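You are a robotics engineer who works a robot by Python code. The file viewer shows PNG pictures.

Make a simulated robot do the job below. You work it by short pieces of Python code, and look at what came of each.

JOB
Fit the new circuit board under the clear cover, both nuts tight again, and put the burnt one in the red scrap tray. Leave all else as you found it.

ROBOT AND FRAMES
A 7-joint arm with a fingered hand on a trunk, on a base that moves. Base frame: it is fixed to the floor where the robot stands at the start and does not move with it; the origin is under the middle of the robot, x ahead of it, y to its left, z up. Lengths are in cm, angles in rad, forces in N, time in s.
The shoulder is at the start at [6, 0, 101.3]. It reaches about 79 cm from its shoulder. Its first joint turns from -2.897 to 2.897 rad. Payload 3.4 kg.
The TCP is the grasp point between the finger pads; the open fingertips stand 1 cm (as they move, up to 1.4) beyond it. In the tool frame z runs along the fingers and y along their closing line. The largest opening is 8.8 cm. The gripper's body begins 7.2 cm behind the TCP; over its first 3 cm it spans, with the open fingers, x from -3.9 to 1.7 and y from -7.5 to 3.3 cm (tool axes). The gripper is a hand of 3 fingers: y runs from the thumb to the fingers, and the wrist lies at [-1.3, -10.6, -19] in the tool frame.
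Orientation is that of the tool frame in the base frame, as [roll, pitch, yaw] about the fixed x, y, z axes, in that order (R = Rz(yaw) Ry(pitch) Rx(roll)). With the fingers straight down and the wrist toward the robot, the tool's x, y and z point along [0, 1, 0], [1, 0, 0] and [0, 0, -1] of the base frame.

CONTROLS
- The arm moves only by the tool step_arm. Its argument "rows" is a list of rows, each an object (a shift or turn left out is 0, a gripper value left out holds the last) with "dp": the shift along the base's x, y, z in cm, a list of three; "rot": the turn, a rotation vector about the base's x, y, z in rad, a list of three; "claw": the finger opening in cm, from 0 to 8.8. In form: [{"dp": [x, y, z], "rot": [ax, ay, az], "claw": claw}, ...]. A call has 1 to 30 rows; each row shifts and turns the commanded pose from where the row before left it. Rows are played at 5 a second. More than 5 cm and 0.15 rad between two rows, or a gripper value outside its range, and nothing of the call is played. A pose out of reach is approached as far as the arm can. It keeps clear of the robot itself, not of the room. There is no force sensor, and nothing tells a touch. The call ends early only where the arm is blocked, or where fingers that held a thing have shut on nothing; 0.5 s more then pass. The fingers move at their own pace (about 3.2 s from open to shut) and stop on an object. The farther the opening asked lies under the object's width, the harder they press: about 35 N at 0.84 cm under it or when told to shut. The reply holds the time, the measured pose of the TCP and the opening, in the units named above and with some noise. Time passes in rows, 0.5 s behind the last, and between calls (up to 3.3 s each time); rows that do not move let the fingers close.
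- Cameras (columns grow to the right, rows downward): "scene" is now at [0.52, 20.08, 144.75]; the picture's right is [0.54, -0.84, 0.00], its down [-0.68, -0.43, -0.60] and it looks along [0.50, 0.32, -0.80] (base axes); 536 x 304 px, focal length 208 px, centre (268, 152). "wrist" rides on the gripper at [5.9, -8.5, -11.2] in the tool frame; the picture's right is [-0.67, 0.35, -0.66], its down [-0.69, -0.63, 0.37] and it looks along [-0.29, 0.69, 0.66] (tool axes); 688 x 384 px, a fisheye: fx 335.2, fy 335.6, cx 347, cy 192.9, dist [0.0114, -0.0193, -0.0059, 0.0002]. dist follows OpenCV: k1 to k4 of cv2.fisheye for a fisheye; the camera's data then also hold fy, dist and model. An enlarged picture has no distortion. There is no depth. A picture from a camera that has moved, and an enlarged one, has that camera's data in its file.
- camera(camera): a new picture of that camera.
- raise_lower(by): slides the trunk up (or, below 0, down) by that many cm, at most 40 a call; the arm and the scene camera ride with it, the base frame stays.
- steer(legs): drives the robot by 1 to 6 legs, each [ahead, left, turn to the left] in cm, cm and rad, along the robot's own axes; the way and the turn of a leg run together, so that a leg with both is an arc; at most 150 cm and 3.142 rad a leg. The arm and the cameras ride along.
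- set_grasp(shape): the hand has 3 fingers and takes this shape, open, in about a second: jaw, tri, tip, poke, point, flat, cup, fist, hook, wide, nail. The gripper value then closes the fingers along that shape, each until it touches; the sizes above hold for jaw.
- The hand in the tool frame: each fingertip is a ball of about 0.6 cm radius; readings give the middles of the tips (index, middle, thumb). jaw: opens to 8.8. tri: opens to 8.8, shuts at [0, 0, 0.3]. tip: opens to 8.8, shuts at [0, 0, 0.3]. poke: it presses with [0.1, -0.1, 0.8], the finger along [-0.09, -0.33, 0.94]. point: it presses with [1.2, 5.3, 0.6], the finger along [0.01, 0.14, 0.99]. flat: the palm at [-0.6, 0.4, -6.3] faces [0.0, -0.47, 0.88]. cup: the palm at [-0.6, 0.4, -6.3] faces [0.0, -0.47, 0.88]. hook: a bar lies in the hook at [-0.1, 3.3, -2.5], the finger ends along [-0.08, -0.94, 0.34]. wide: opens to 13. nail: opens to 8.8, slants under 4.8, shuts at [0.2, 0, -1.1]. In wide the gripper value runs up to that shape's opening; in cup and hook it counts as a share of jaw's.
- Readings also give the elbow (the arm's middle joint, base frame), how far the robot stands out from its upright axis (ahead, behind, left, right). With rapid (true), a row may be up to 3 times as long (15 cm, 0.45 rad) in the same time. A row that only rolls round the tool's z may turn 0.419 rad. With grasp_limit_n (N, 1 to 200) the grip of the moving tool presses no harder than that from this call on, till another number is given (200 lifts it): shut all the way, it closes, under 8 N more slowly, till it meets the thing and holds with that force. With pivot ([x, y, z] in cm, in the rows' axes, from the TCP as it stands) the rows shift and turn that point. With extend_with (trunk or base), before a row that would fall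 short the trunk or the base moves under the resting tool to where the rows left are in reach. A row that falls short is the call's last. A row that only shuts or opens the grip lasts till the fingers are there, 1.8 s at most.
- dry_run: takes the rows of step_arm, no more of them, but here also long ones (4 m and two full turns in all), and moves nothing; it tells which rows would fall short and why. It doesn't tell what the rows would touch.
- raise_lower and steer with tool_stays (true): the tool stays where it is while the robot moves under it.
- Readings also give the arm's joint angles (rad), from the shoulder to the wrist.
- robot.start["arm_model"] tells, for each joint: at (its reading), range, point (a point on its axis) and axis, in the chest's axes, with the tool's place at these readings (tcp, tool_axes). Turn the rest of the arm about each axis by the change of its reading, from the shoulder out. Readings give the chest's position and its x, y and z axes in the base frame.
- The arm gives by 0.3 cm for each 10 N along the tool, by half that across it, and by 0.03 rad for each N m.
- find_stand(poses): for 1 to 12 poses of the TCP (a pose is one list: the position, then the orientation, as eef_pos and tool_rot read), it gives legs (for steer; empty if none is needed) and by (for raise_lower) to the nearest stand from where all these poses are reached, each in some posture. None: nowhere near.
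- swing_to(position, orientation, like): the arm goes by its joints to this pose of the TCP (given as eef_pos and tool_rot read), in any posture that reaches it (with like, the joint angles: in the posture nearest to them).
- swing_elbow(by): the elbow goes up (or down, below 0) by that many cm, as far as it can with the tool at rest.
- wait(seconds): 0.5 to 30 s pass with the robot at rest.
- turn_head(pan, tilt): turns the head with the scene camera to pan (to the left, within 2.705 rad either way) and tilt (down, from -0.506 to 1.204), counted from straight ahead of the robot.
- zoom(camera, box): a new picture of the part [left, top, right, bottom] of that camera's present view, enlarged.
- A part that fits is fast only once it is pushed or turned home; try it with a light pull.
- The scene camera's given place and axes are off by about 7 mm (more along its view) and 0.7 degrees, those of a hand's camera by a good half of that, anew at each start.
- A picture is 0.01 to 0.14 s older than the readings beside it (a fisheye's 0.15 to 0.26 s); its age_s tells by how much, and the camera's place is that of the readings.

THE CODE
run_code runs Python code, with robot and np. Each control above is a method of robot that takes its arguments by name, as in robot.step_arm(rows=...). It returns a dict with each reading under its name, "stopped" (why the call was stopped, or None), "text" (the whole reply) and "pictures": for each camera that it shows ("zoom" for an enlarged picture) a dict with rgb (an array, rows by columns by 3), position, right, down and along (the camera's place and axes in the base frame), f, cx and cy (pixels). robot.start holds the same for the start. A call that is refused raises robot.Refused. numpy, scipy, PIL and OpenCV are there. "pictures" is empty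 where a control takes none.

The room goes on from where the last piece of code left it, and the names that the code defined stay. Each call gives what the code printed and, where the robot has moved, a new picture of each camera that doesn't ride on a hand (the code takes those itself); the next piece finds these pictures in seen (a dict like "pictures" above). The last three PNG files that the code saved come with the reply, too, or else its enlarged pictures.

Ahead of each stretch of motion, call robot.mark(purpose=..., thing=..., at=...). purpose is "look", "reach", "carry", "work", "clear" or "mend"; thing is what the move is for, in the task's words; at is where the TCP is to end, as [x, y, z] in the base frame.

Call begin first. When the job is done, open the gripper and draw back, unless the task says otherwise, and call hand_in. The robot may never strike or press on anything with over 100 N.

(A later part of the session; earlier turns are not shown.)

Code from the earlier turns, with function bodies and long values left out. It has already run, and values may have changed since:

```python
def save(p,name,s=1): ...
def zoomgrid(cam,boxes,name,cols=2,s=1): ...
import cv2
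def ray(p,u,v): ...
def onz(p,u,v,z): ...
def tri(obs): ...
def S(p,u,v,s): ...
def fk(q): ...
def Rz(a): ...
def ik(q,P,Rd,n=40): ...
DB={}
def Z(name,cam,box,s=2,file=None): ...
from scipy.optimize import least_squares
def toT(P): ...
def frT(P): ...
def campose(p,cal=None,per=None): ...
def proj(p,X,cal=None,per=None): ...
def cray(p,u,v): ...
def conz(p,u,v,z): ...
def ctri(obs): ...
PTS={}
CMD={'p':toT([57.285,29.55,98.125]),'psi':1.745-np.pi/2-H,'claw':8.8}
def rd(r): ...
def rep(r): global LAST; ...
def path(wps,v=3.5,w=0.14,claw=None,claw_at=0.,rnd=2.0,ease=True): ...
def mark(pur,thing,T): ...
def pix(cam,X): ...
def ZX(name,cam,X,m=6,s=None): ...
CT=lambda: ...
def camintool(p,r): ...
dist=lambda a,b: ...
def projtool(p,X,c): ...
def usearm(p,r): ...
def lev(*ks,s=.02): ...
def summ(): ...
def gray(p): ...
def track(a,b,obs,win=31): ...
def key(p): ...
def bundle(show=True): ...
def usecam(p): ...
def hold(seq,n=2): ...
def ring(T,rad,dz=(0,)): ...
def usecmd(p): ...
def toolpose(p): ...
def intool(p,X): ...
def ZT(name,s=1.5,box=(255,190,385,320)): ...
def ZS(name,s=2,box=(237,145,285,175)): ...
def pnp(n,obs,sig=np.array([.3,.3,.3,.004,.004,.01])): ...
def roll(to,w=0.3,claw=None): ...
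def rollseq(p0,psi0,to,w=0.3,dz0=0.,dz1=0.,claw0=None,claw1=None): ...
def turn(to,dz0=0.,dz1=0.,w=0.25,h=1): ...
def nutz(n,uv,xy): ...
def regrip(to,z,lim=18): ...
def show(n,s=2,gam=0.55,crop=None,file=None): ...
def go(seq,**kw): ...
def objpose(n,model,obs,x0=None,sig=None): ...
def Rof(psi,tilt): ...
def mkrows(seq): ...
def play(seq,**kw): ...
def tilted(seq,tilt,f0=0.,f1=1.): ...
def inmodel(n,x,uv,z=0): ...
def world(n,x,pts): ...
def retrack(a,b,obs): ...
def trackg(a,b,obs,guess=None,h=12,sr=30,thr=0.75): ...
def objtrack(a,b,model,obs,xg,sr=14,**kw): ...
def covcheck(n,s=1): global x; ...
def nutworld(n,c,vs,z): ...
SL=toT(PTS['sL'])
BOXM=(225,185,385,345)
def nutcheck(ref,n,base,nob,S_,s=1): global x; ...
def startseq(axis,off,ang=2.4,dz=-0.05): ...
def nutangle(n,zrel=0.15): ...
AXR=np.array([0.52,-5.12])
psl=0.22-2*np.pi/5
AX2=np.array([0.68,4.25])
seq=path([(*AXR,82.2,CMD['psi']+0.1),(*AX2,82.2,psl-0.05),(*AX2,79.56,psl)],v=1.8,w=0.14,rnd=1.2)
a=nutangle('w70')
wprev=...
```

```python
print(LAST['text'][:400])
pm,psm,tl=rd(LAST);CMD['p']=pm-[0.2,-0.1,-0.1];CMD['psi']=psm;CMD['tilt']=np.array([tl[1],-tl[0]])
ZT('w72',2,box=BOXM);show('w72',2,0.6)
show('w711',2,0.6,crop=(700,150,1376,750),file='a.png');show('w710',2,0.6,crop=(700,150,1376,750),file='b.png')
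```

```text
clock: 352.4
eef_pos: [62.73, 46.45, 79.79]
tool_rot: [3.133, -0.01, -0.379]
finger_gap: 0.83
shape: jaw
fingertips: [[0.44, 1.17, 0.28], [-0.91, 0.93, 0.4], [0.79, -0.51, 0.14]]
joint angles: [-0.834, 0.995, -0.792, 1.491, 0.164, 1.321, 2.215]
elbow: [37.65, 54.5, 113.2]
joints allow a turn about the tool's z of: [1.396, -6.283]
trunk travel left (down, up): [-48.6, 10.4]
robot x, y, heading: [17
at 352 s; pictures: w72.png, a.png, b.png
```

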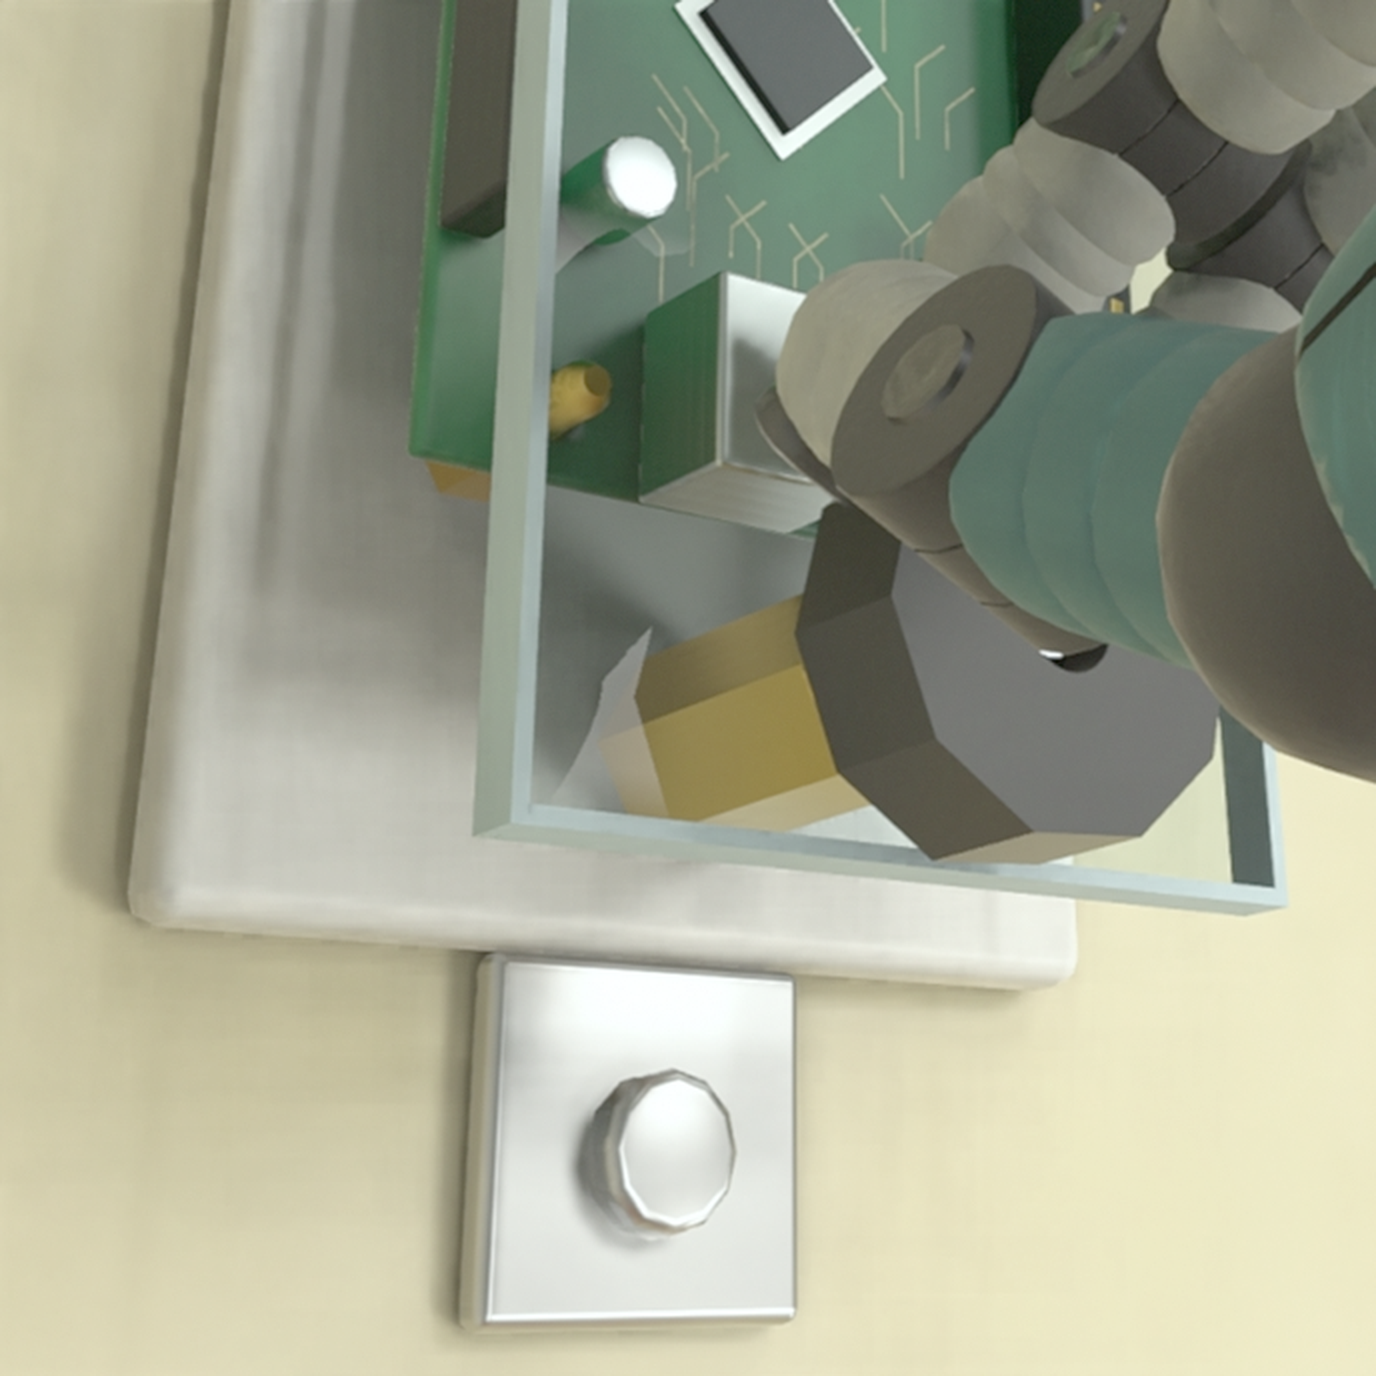

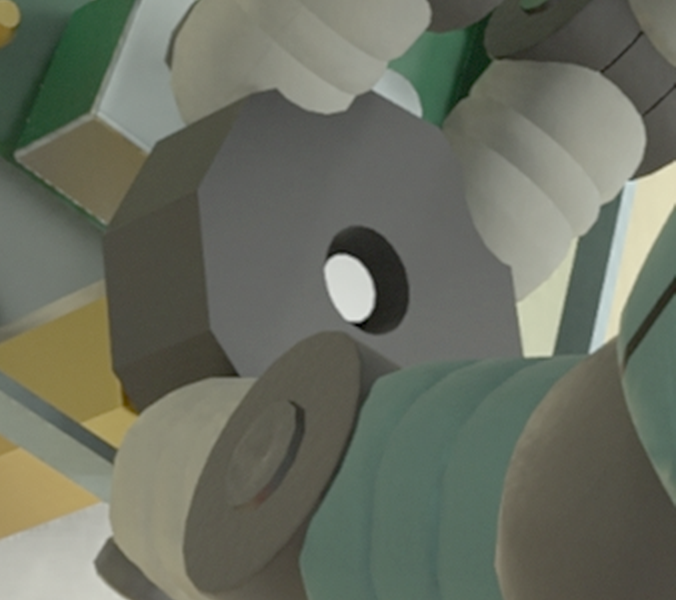

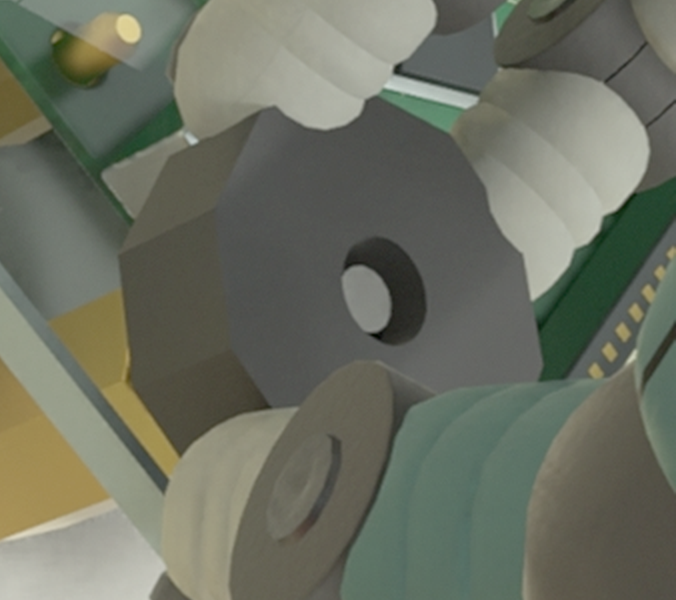

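```python
pnp('w72',dict(eLB=(480,1324),eLF=(798,1318),pBL=(597,380),cap1=(640,177),hbE=(600,740)) if False else dict(eLB=(480,1324),eLF=(798,1318),pBL=(597,380),cap1=(640,177)),sig=np.array([.3,.3,.3,.006,.006,.02]))
vs=[(891,596),(936,737),(1032,831),(1141,836),(1214,755)]
def nutfit(n,vs,xy,c=None):
    def f(x):
        V=np.array([toT(conz(DB[n],*v,x[0])) for v in vs])[:,:2]-x[2:4];k=np.round((np.arctan2(V[:,1],V[:,0])-x[1]-np.pi/10)/(np.pi/5));an=x[1]+np.pi/10+k*np.pi/5
        return np.r_[(V-1.3*np.c_[np.cos(an),np.sin(an)]).ravel()/.01,(x[2:4]-xy)/.005]
    s=min((least_squares(f,[79.7,w,*xy]) for w in (0,.2,.4)),key=lambda s:s.cost);print(n,'top z',round(s.x[0],3),'flat',round(s.x[1]%(np.pi/5),3),s.x[2:],round(s.cost,1))
nutfit('w72',vs,SL[:2])
nutfit('w20',[(645,153),(723,165),(788,231),(819,322),(809,404),(598,401),(564,294),(582,201)],SL[:2])
for k,uv in dict(cBL=(511,822),cFL=(1288,906)).items():print(k,toT(conz(DB['w72'],*uv,PTS[k][2])),toT(PTS[k]))
```

```text
w72 res {'eLB': 1.5, 'eLF': 1.5, 'pBL': 1.2, 'cap1': 0.8} 
  true TCP [ 0.976  3.269 79.703] minus cmd [-0.085  0.192 -0.187] psi -2.1161 tilt [ 0.008 -0.013]
w72 top z 79.672 flat 0.365 [0.691 4.26 ] 6.2
w20 top z 79.693 flat 0.297 [0.698 4.264] 31.5
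cBL [ 3.542  5.441 78.396] [ 3.612  5.411 78.396]
cFL [-2.207  5.523 78.423] [-2.184  5.492 78.423]
at 352 s; pictures: none, as the robot has not moved
```

```python
from scipy.ndimage import map_coordinates as mc
from scipy.optimize import minimize
def studdepth(n,uv):
    p=DB[n];g=cv2.GaussianBlur((gray(p).astype('float32')/255)**.5,(0,0),0.7);th=np.linspace(0,2*np.pi,72,endpoint=False);E=np.c_[np.cos(th),np.sin(th),0*th]
    C=conz(p,*uv,79.7);o,_=campose(p);v=(C-o)[:2];v/=np.linalg.norm(v);near=E[:,:2]@v
    def samp(P): U=proj(p,P)/p['s']-.5;return mc(g,[U[:,1],U[:,0]],order=1)
    m=near<0.55
    f=lambda x:-(samp(C+[x[0],x[1],0]+E[m]*(x[2]+.012))-samp(C+[x[0],x[1],0]+E[m]*(x[2]-.012))).mean()
    s=minimize(f,[0,0,.33],method='Nelder-Mead',options=dict(initial_simplex=np.array([0,0,.33])+np.vstack([np.zeros(3),np.eye(3)*.015]),xatol=1e-4,fatol=1e-6));C2=C+[*s.x[:2],0]
    m2=near<-0.3;ds=np.arange(.1,.3,.001)
    sc=[(samp(C2+[0,0,-d]+E[m2]*(.21-.012))-samp(C2+[0,0,-d]+E[m2]*(.21+.012))).mean() for d in ds]
    print(n,'hole r',round(s.x[2],3),'stud depth',round(ds[np.argmax(sc)],3))
for n,uv in [('w4',(901,350)),('w5',(739,384)),('w20',(699,305)),('w6',(734,381))]:studdepth(n,uv)
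print('right');
for n,uv in [('w66',(524,209)),('w671',(528,211)),('w672',(530,211)),('w673',(525,210)),('w68',(533,228)),('w690',(530,229)),('w691',(529,229))]:studdepth(n,uv)
print('left')
for n,uv in [('w56',(772,317)),('w58',(775,313)),('w60',(796,338)),('w710',(542,220)),('w711',(533,215))]:studdepth(n,uv)
```

```text
w4 hole r 0.328 stud depth 0.119
w5 hole r 0.331 stud depth 0.109
w20 hole r 0.33 stud depth 0.183
w6 hole r 0.33 stud depth 0.116
right
w66 hole r 0.33 stud depth 0.165
w671 hole r 0.331 stud depth 0.163
w672 hole r 0.33 stud depth 0.172
w673 hole r 0.332 stud depth 0.151
w68 hole r 0.314 stud depth 0.1
w690 hole r 0.332 stud depth 0.112
w691 hole r 0.337 stud depth 0.107
left
w56 hole r 0.294 stud depth 0.1
w58 hole r 0.329 stud depth 0.159
w60 hole r 0.332 stud depth 0.102
w710 hole r 0.33 stud depth 0.154
w711 hole r 0.334 stud depth 0.106
at 352 s; pictures: none, as the robot has not moved
```

```python
def studdepth(n,uv):
    p=DB[n];g=cv2.GaussianBlur((gray(p).astype('float32')/255),(0,0),0.7);th=np.linspace(0,2*np.pi,90,endpoint=False);E=np.c_[np.cos(th),np.sin(th),0*th]
    C=conz(p,*uv,79.7);o,_=campose(p);v=(C-o)[:2];v/=np.linalg.norm(v);far=E[:,:2]@v
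    def samp(P): U=proj(p,P)/p['s']-.5;return mc(g,[U[:,1],U[:,0]],order=1)
    m=far>-0.5;NM=lambda f,x0:minimize(f,x0,method='Nelder-Mead',options=dict(initial_simplex=np.array(x0)+np.vstack([np.zeros(len(x0)),np.eye(len(x0))*.012]),xatol=1e-4,fatol=1e-6))
    s=NM(lambda x:-(samp(C+[x[0],x[1],0]+E[m]*(.33+.012))-samp(C+[x[0],x[1],0]+E[m]*(.33-.012))).mean(),[0,0]);C2=C+[*s.x[:2],0]
    m2=far>-0.2
    t=min((NM(lambda x:-(samp(C2+[0,0,-x[0]]+E[m2]*(x[1]-.012))-samp(C2+[0,0,-x[0]]+E[m2]*(x[1]+.012))).mean(),[d,.21]) for d in(.16,.19,.22)),key=lambda t:t.fun)
    print(n,'stud depth, r',t.x)
for n,uv in [('w4',(901,350)),('w5',(739,384)),('w20',(699,305)),('w6',(734,381))]:studdepth(n,uv)
print('right');
for n,uv in [('w66',(524,209)),('w671',(528,211)),('w672',(530,211)),('w673',(525,210)),('w68',(533,228)),('w690',(530,229)),('w691',(529,229))]:studdepth(n,uv)
print('left')
for n,uv in [('w56',(772,317)),('w58',(775,313)),('w60',(796,338)),('w710',(542,220)),('w711',(533,215))]:studdepth(n,uv)
```

```text
w4 stud depth, r [0.187 0.205]
w5 stud depth, r [0.188 0.202]
w20 stud depth, r [0.194 0.207]
w6 stud depth, r [0.217 0.203]
right
w66 stud depth, r [0.195 0.206]
w671 stud depth, r [0.185 0.208]
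w672 stud depth, r [0.181 0.206]
w673 stud depth, r [0.18  0.205]
w68 stud depth, r [0.181 0.204]
w690 stud depth, r [0.177 0.205]
w691 stud depth, r [0.176 0.206]
left
w56 stud depth, r [0.203 0.204]
w58 stud depth, r [0.189 0.206]
w60 stud depth, r [0.182 0.206]
w710 stud depth, r [0.185 0.206]
w711 stud depth, r [0.177 0.206]
at 352 s; pictures: none, as the robot has not moved
```

```python
mark('clear','left nut',[-3,-13,96])
p0=CMD['p'].copy();ps=CMD['psi']
seq=[(p0+[0.1,-0.1,0.4],ps,None),(p0+[0.2,-0.2,1.2],ps,None)]
sv=dict(CMD);CMD['p']=seq[-1][0]
s2=tilted(path([(p0[0]+0.2,p0[1]-0.2,85,ps+0.1),(-3,-13,96,-0.6)],v=2.8,w=0.14,rnd=3,claw=8.8),(0,0));CMD.update(sv)
r=go(hold(seq+s2,2),grasp_limit_n=200)
ZX('wf','wrist',CT(),m=5);ZS('sf',2.5,box=(160,125,335,215));
```

```text
t=356.6 T=[ -2.877 -12.339  95.66 ] err=[ 0.123  0.661 -0.34 ] psi=-0.594 (+0.006) tilt=[ 0.002 -0.004] gap=8.03 stop=None
   tips [[0.43, 4.8, 0.19], [-0.87, 4.99, 0.28], [0.04, -4.98, 0.08]] q [-1.091, -0.504, -1.164, 2.265, -1.175, 0.78, 1.196] chest z 101.26
   EXTRA {"joints allow a turn about the tool's z of": [2.967, -3.665]}
wf [  2. 172. 174. 282.] 1.60 times; (688, 688, 3)
at 358 s; pictures: scene, wf.png, sf.png
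```

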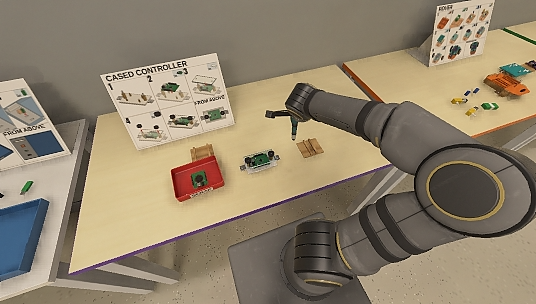

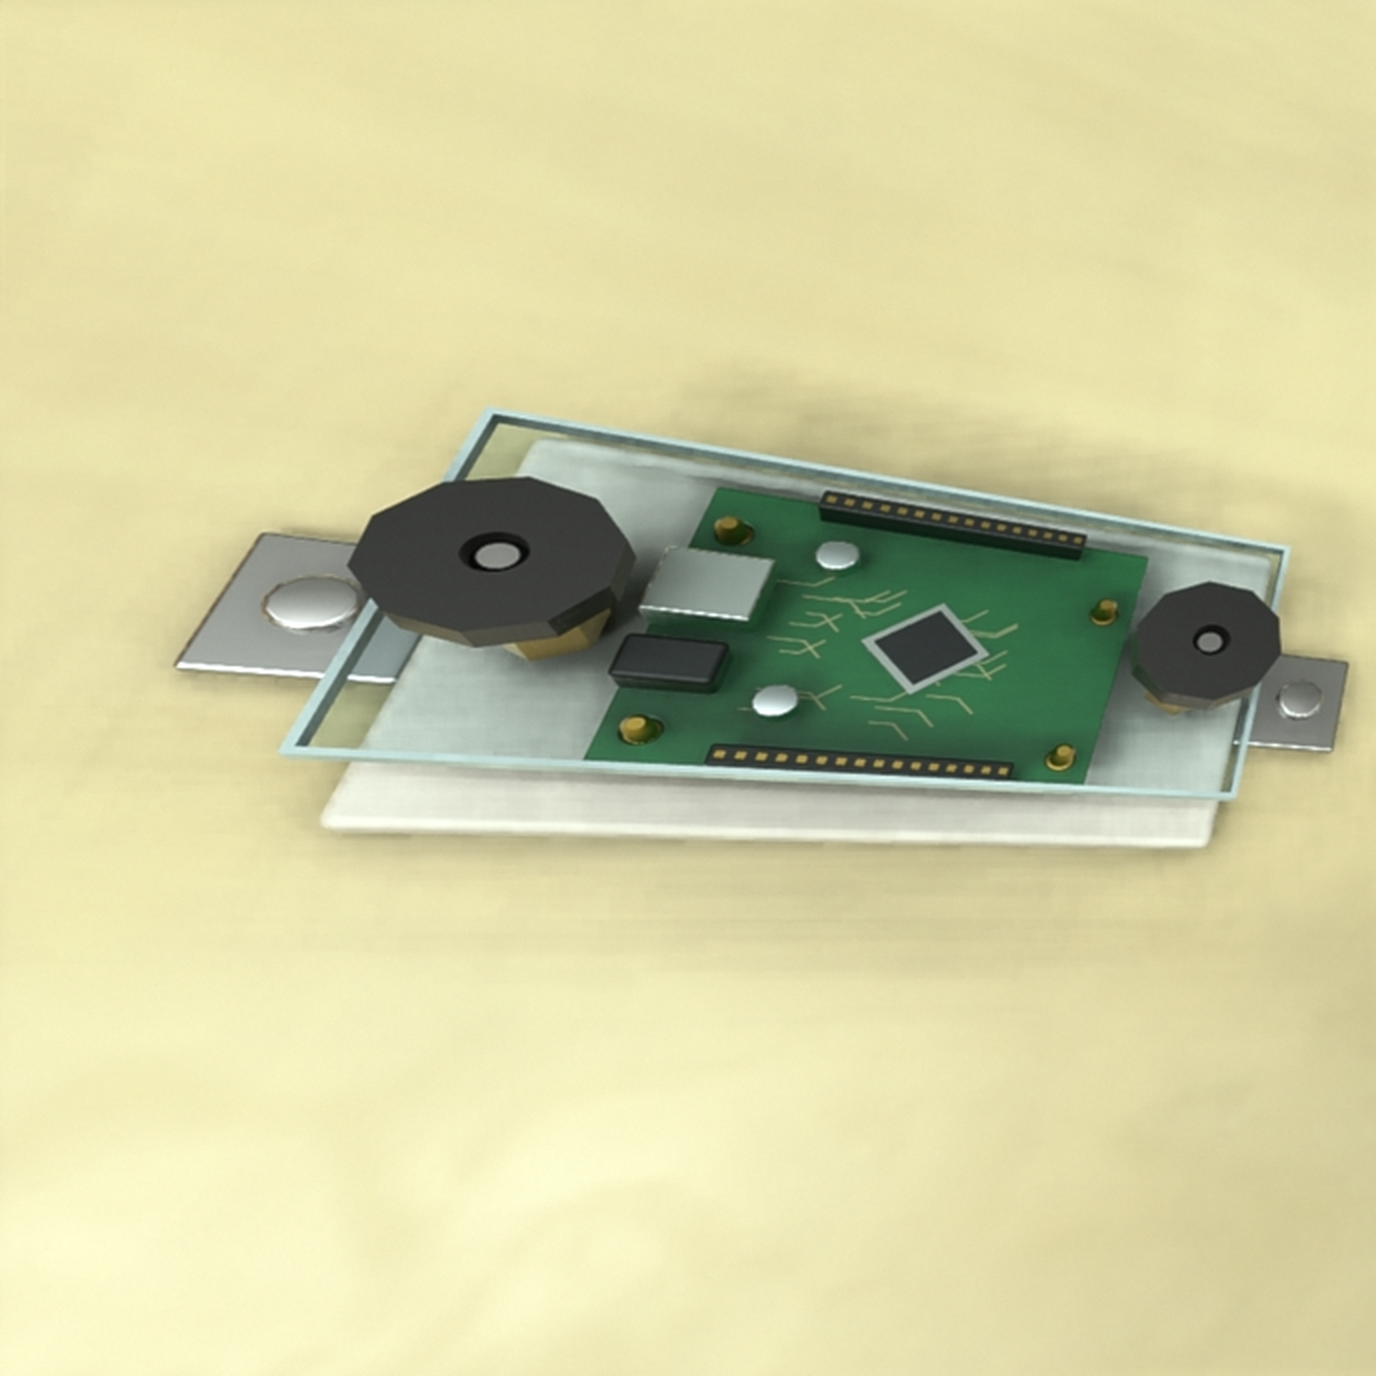

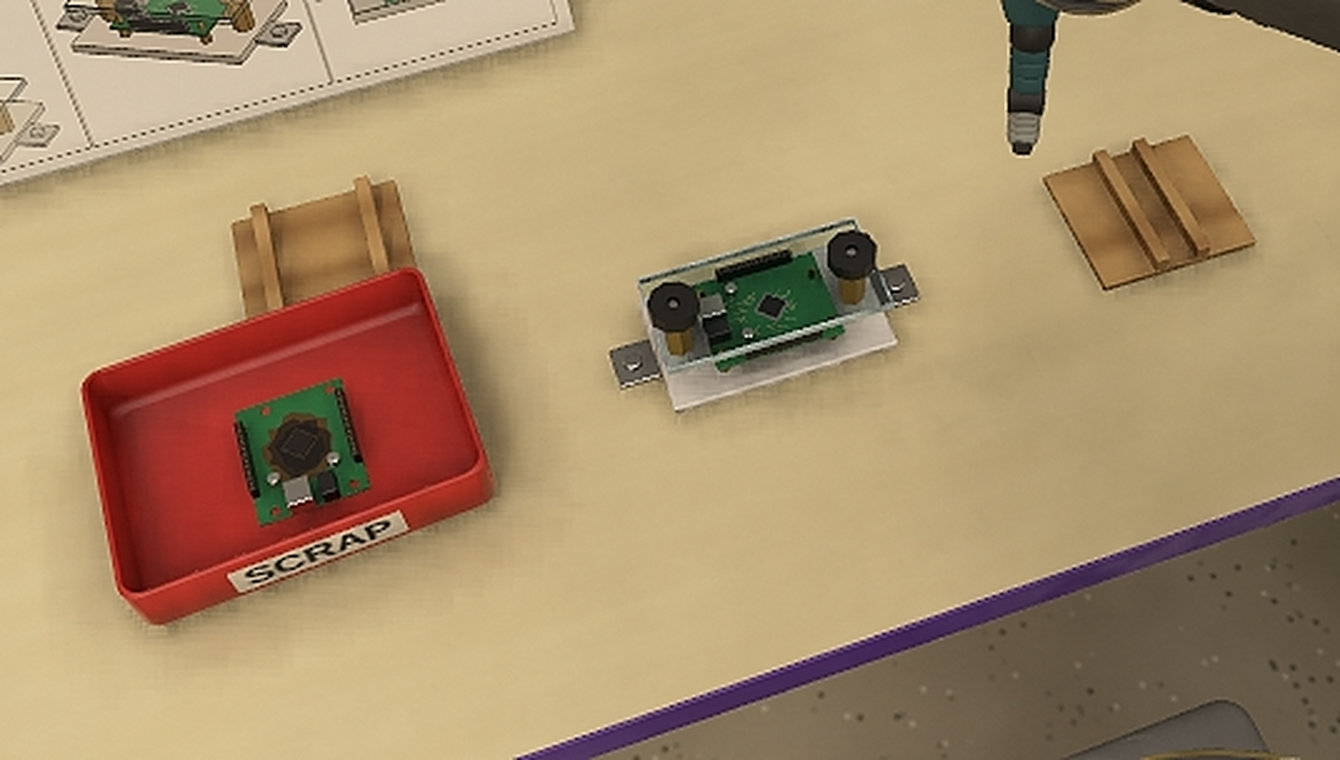

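```python
pnp('wf',dict(eLB=(262,533),eLF=(174,666),eRB=(1349,662),eRF=(1333,750),pBL=(726,524),pFL=(634,723),pBR=(1106,606),pFR=(1063,750),sL=(497,555),sR=(1211,642)),sig=np.array([.6,.6,.6,.006,.006,.02]))
nutworld('wf',(494,551),[(443,482),(526,476),(593,497),(609,590),(550,621),(469,628),(388,608),(348,565),(370,516)],79.69)
nutworld('wf',(1212,640),[(1210,581),(1251,588),(1278,614),(1280,648),(1140,628),(1167,596)],79.69)
ZS('sf2',2.5,box=(234,146,286,176));
```

```text
wf res {'eLB': 1.0, 'eLF': 1.2, 'eRB': 0.1, 'eRF': 0.3, 'pBL': 2.0, 'pFL': 0.5, 'pBR': 1.1, 'pFR': 0.8, 'sL': 0.5, 'sR': 1.6} 
  true TCP [ -3.103 -12.273  95.569] minus cmd [-0.103  0.727 -0.431] psi -0.5939 tilt [-0.    -0.002]
wf centre [ 0.708  4.256 79.69 ] radii [1.28  1.289 1.282 1.356 1.332 1.245 1.231 1.279 1.293] flat normal 0.374
wf centre [ 0.539 -5.151 79.69 ] radii [1.303 1.337 1.307 1.238 1.242 1.244] flat normal 0.566
at 360 s; pictures: sf2.png
```

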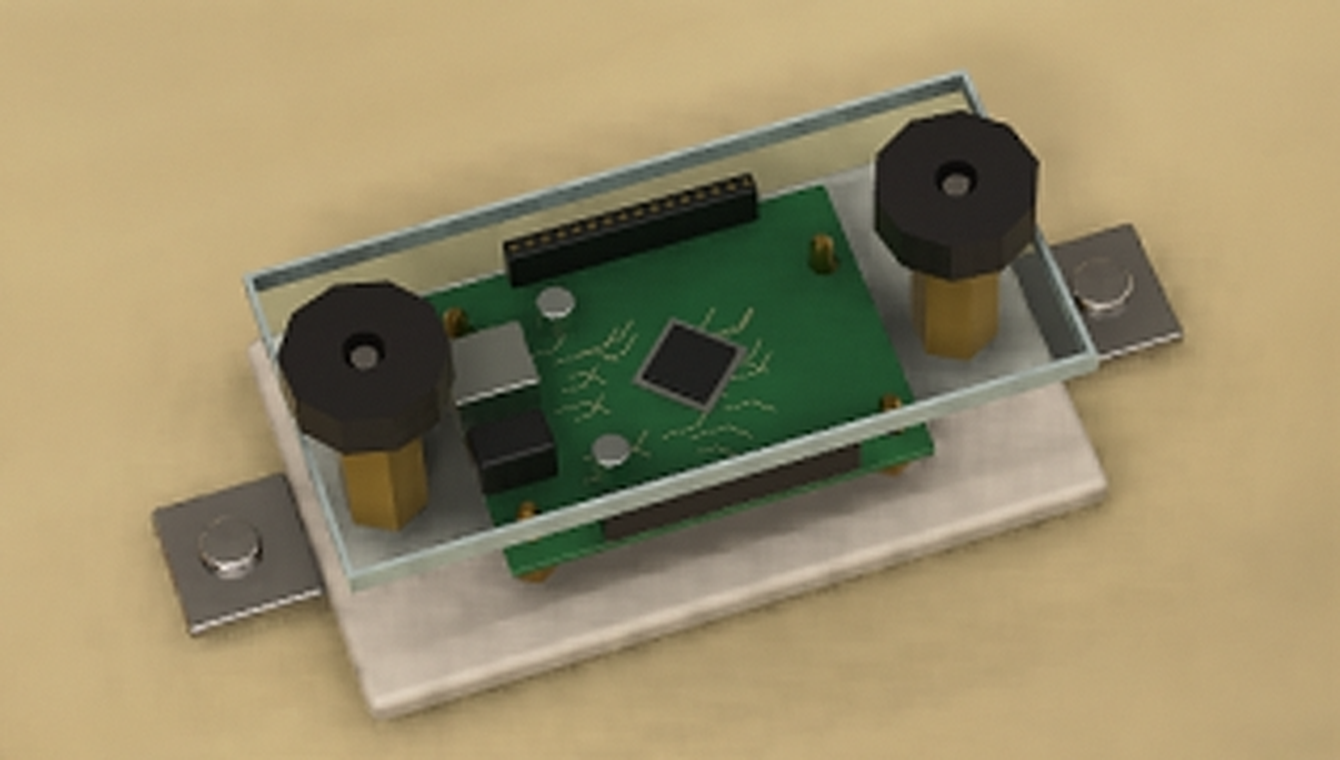

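Request:
hand_in()

```text
Handed in.
```

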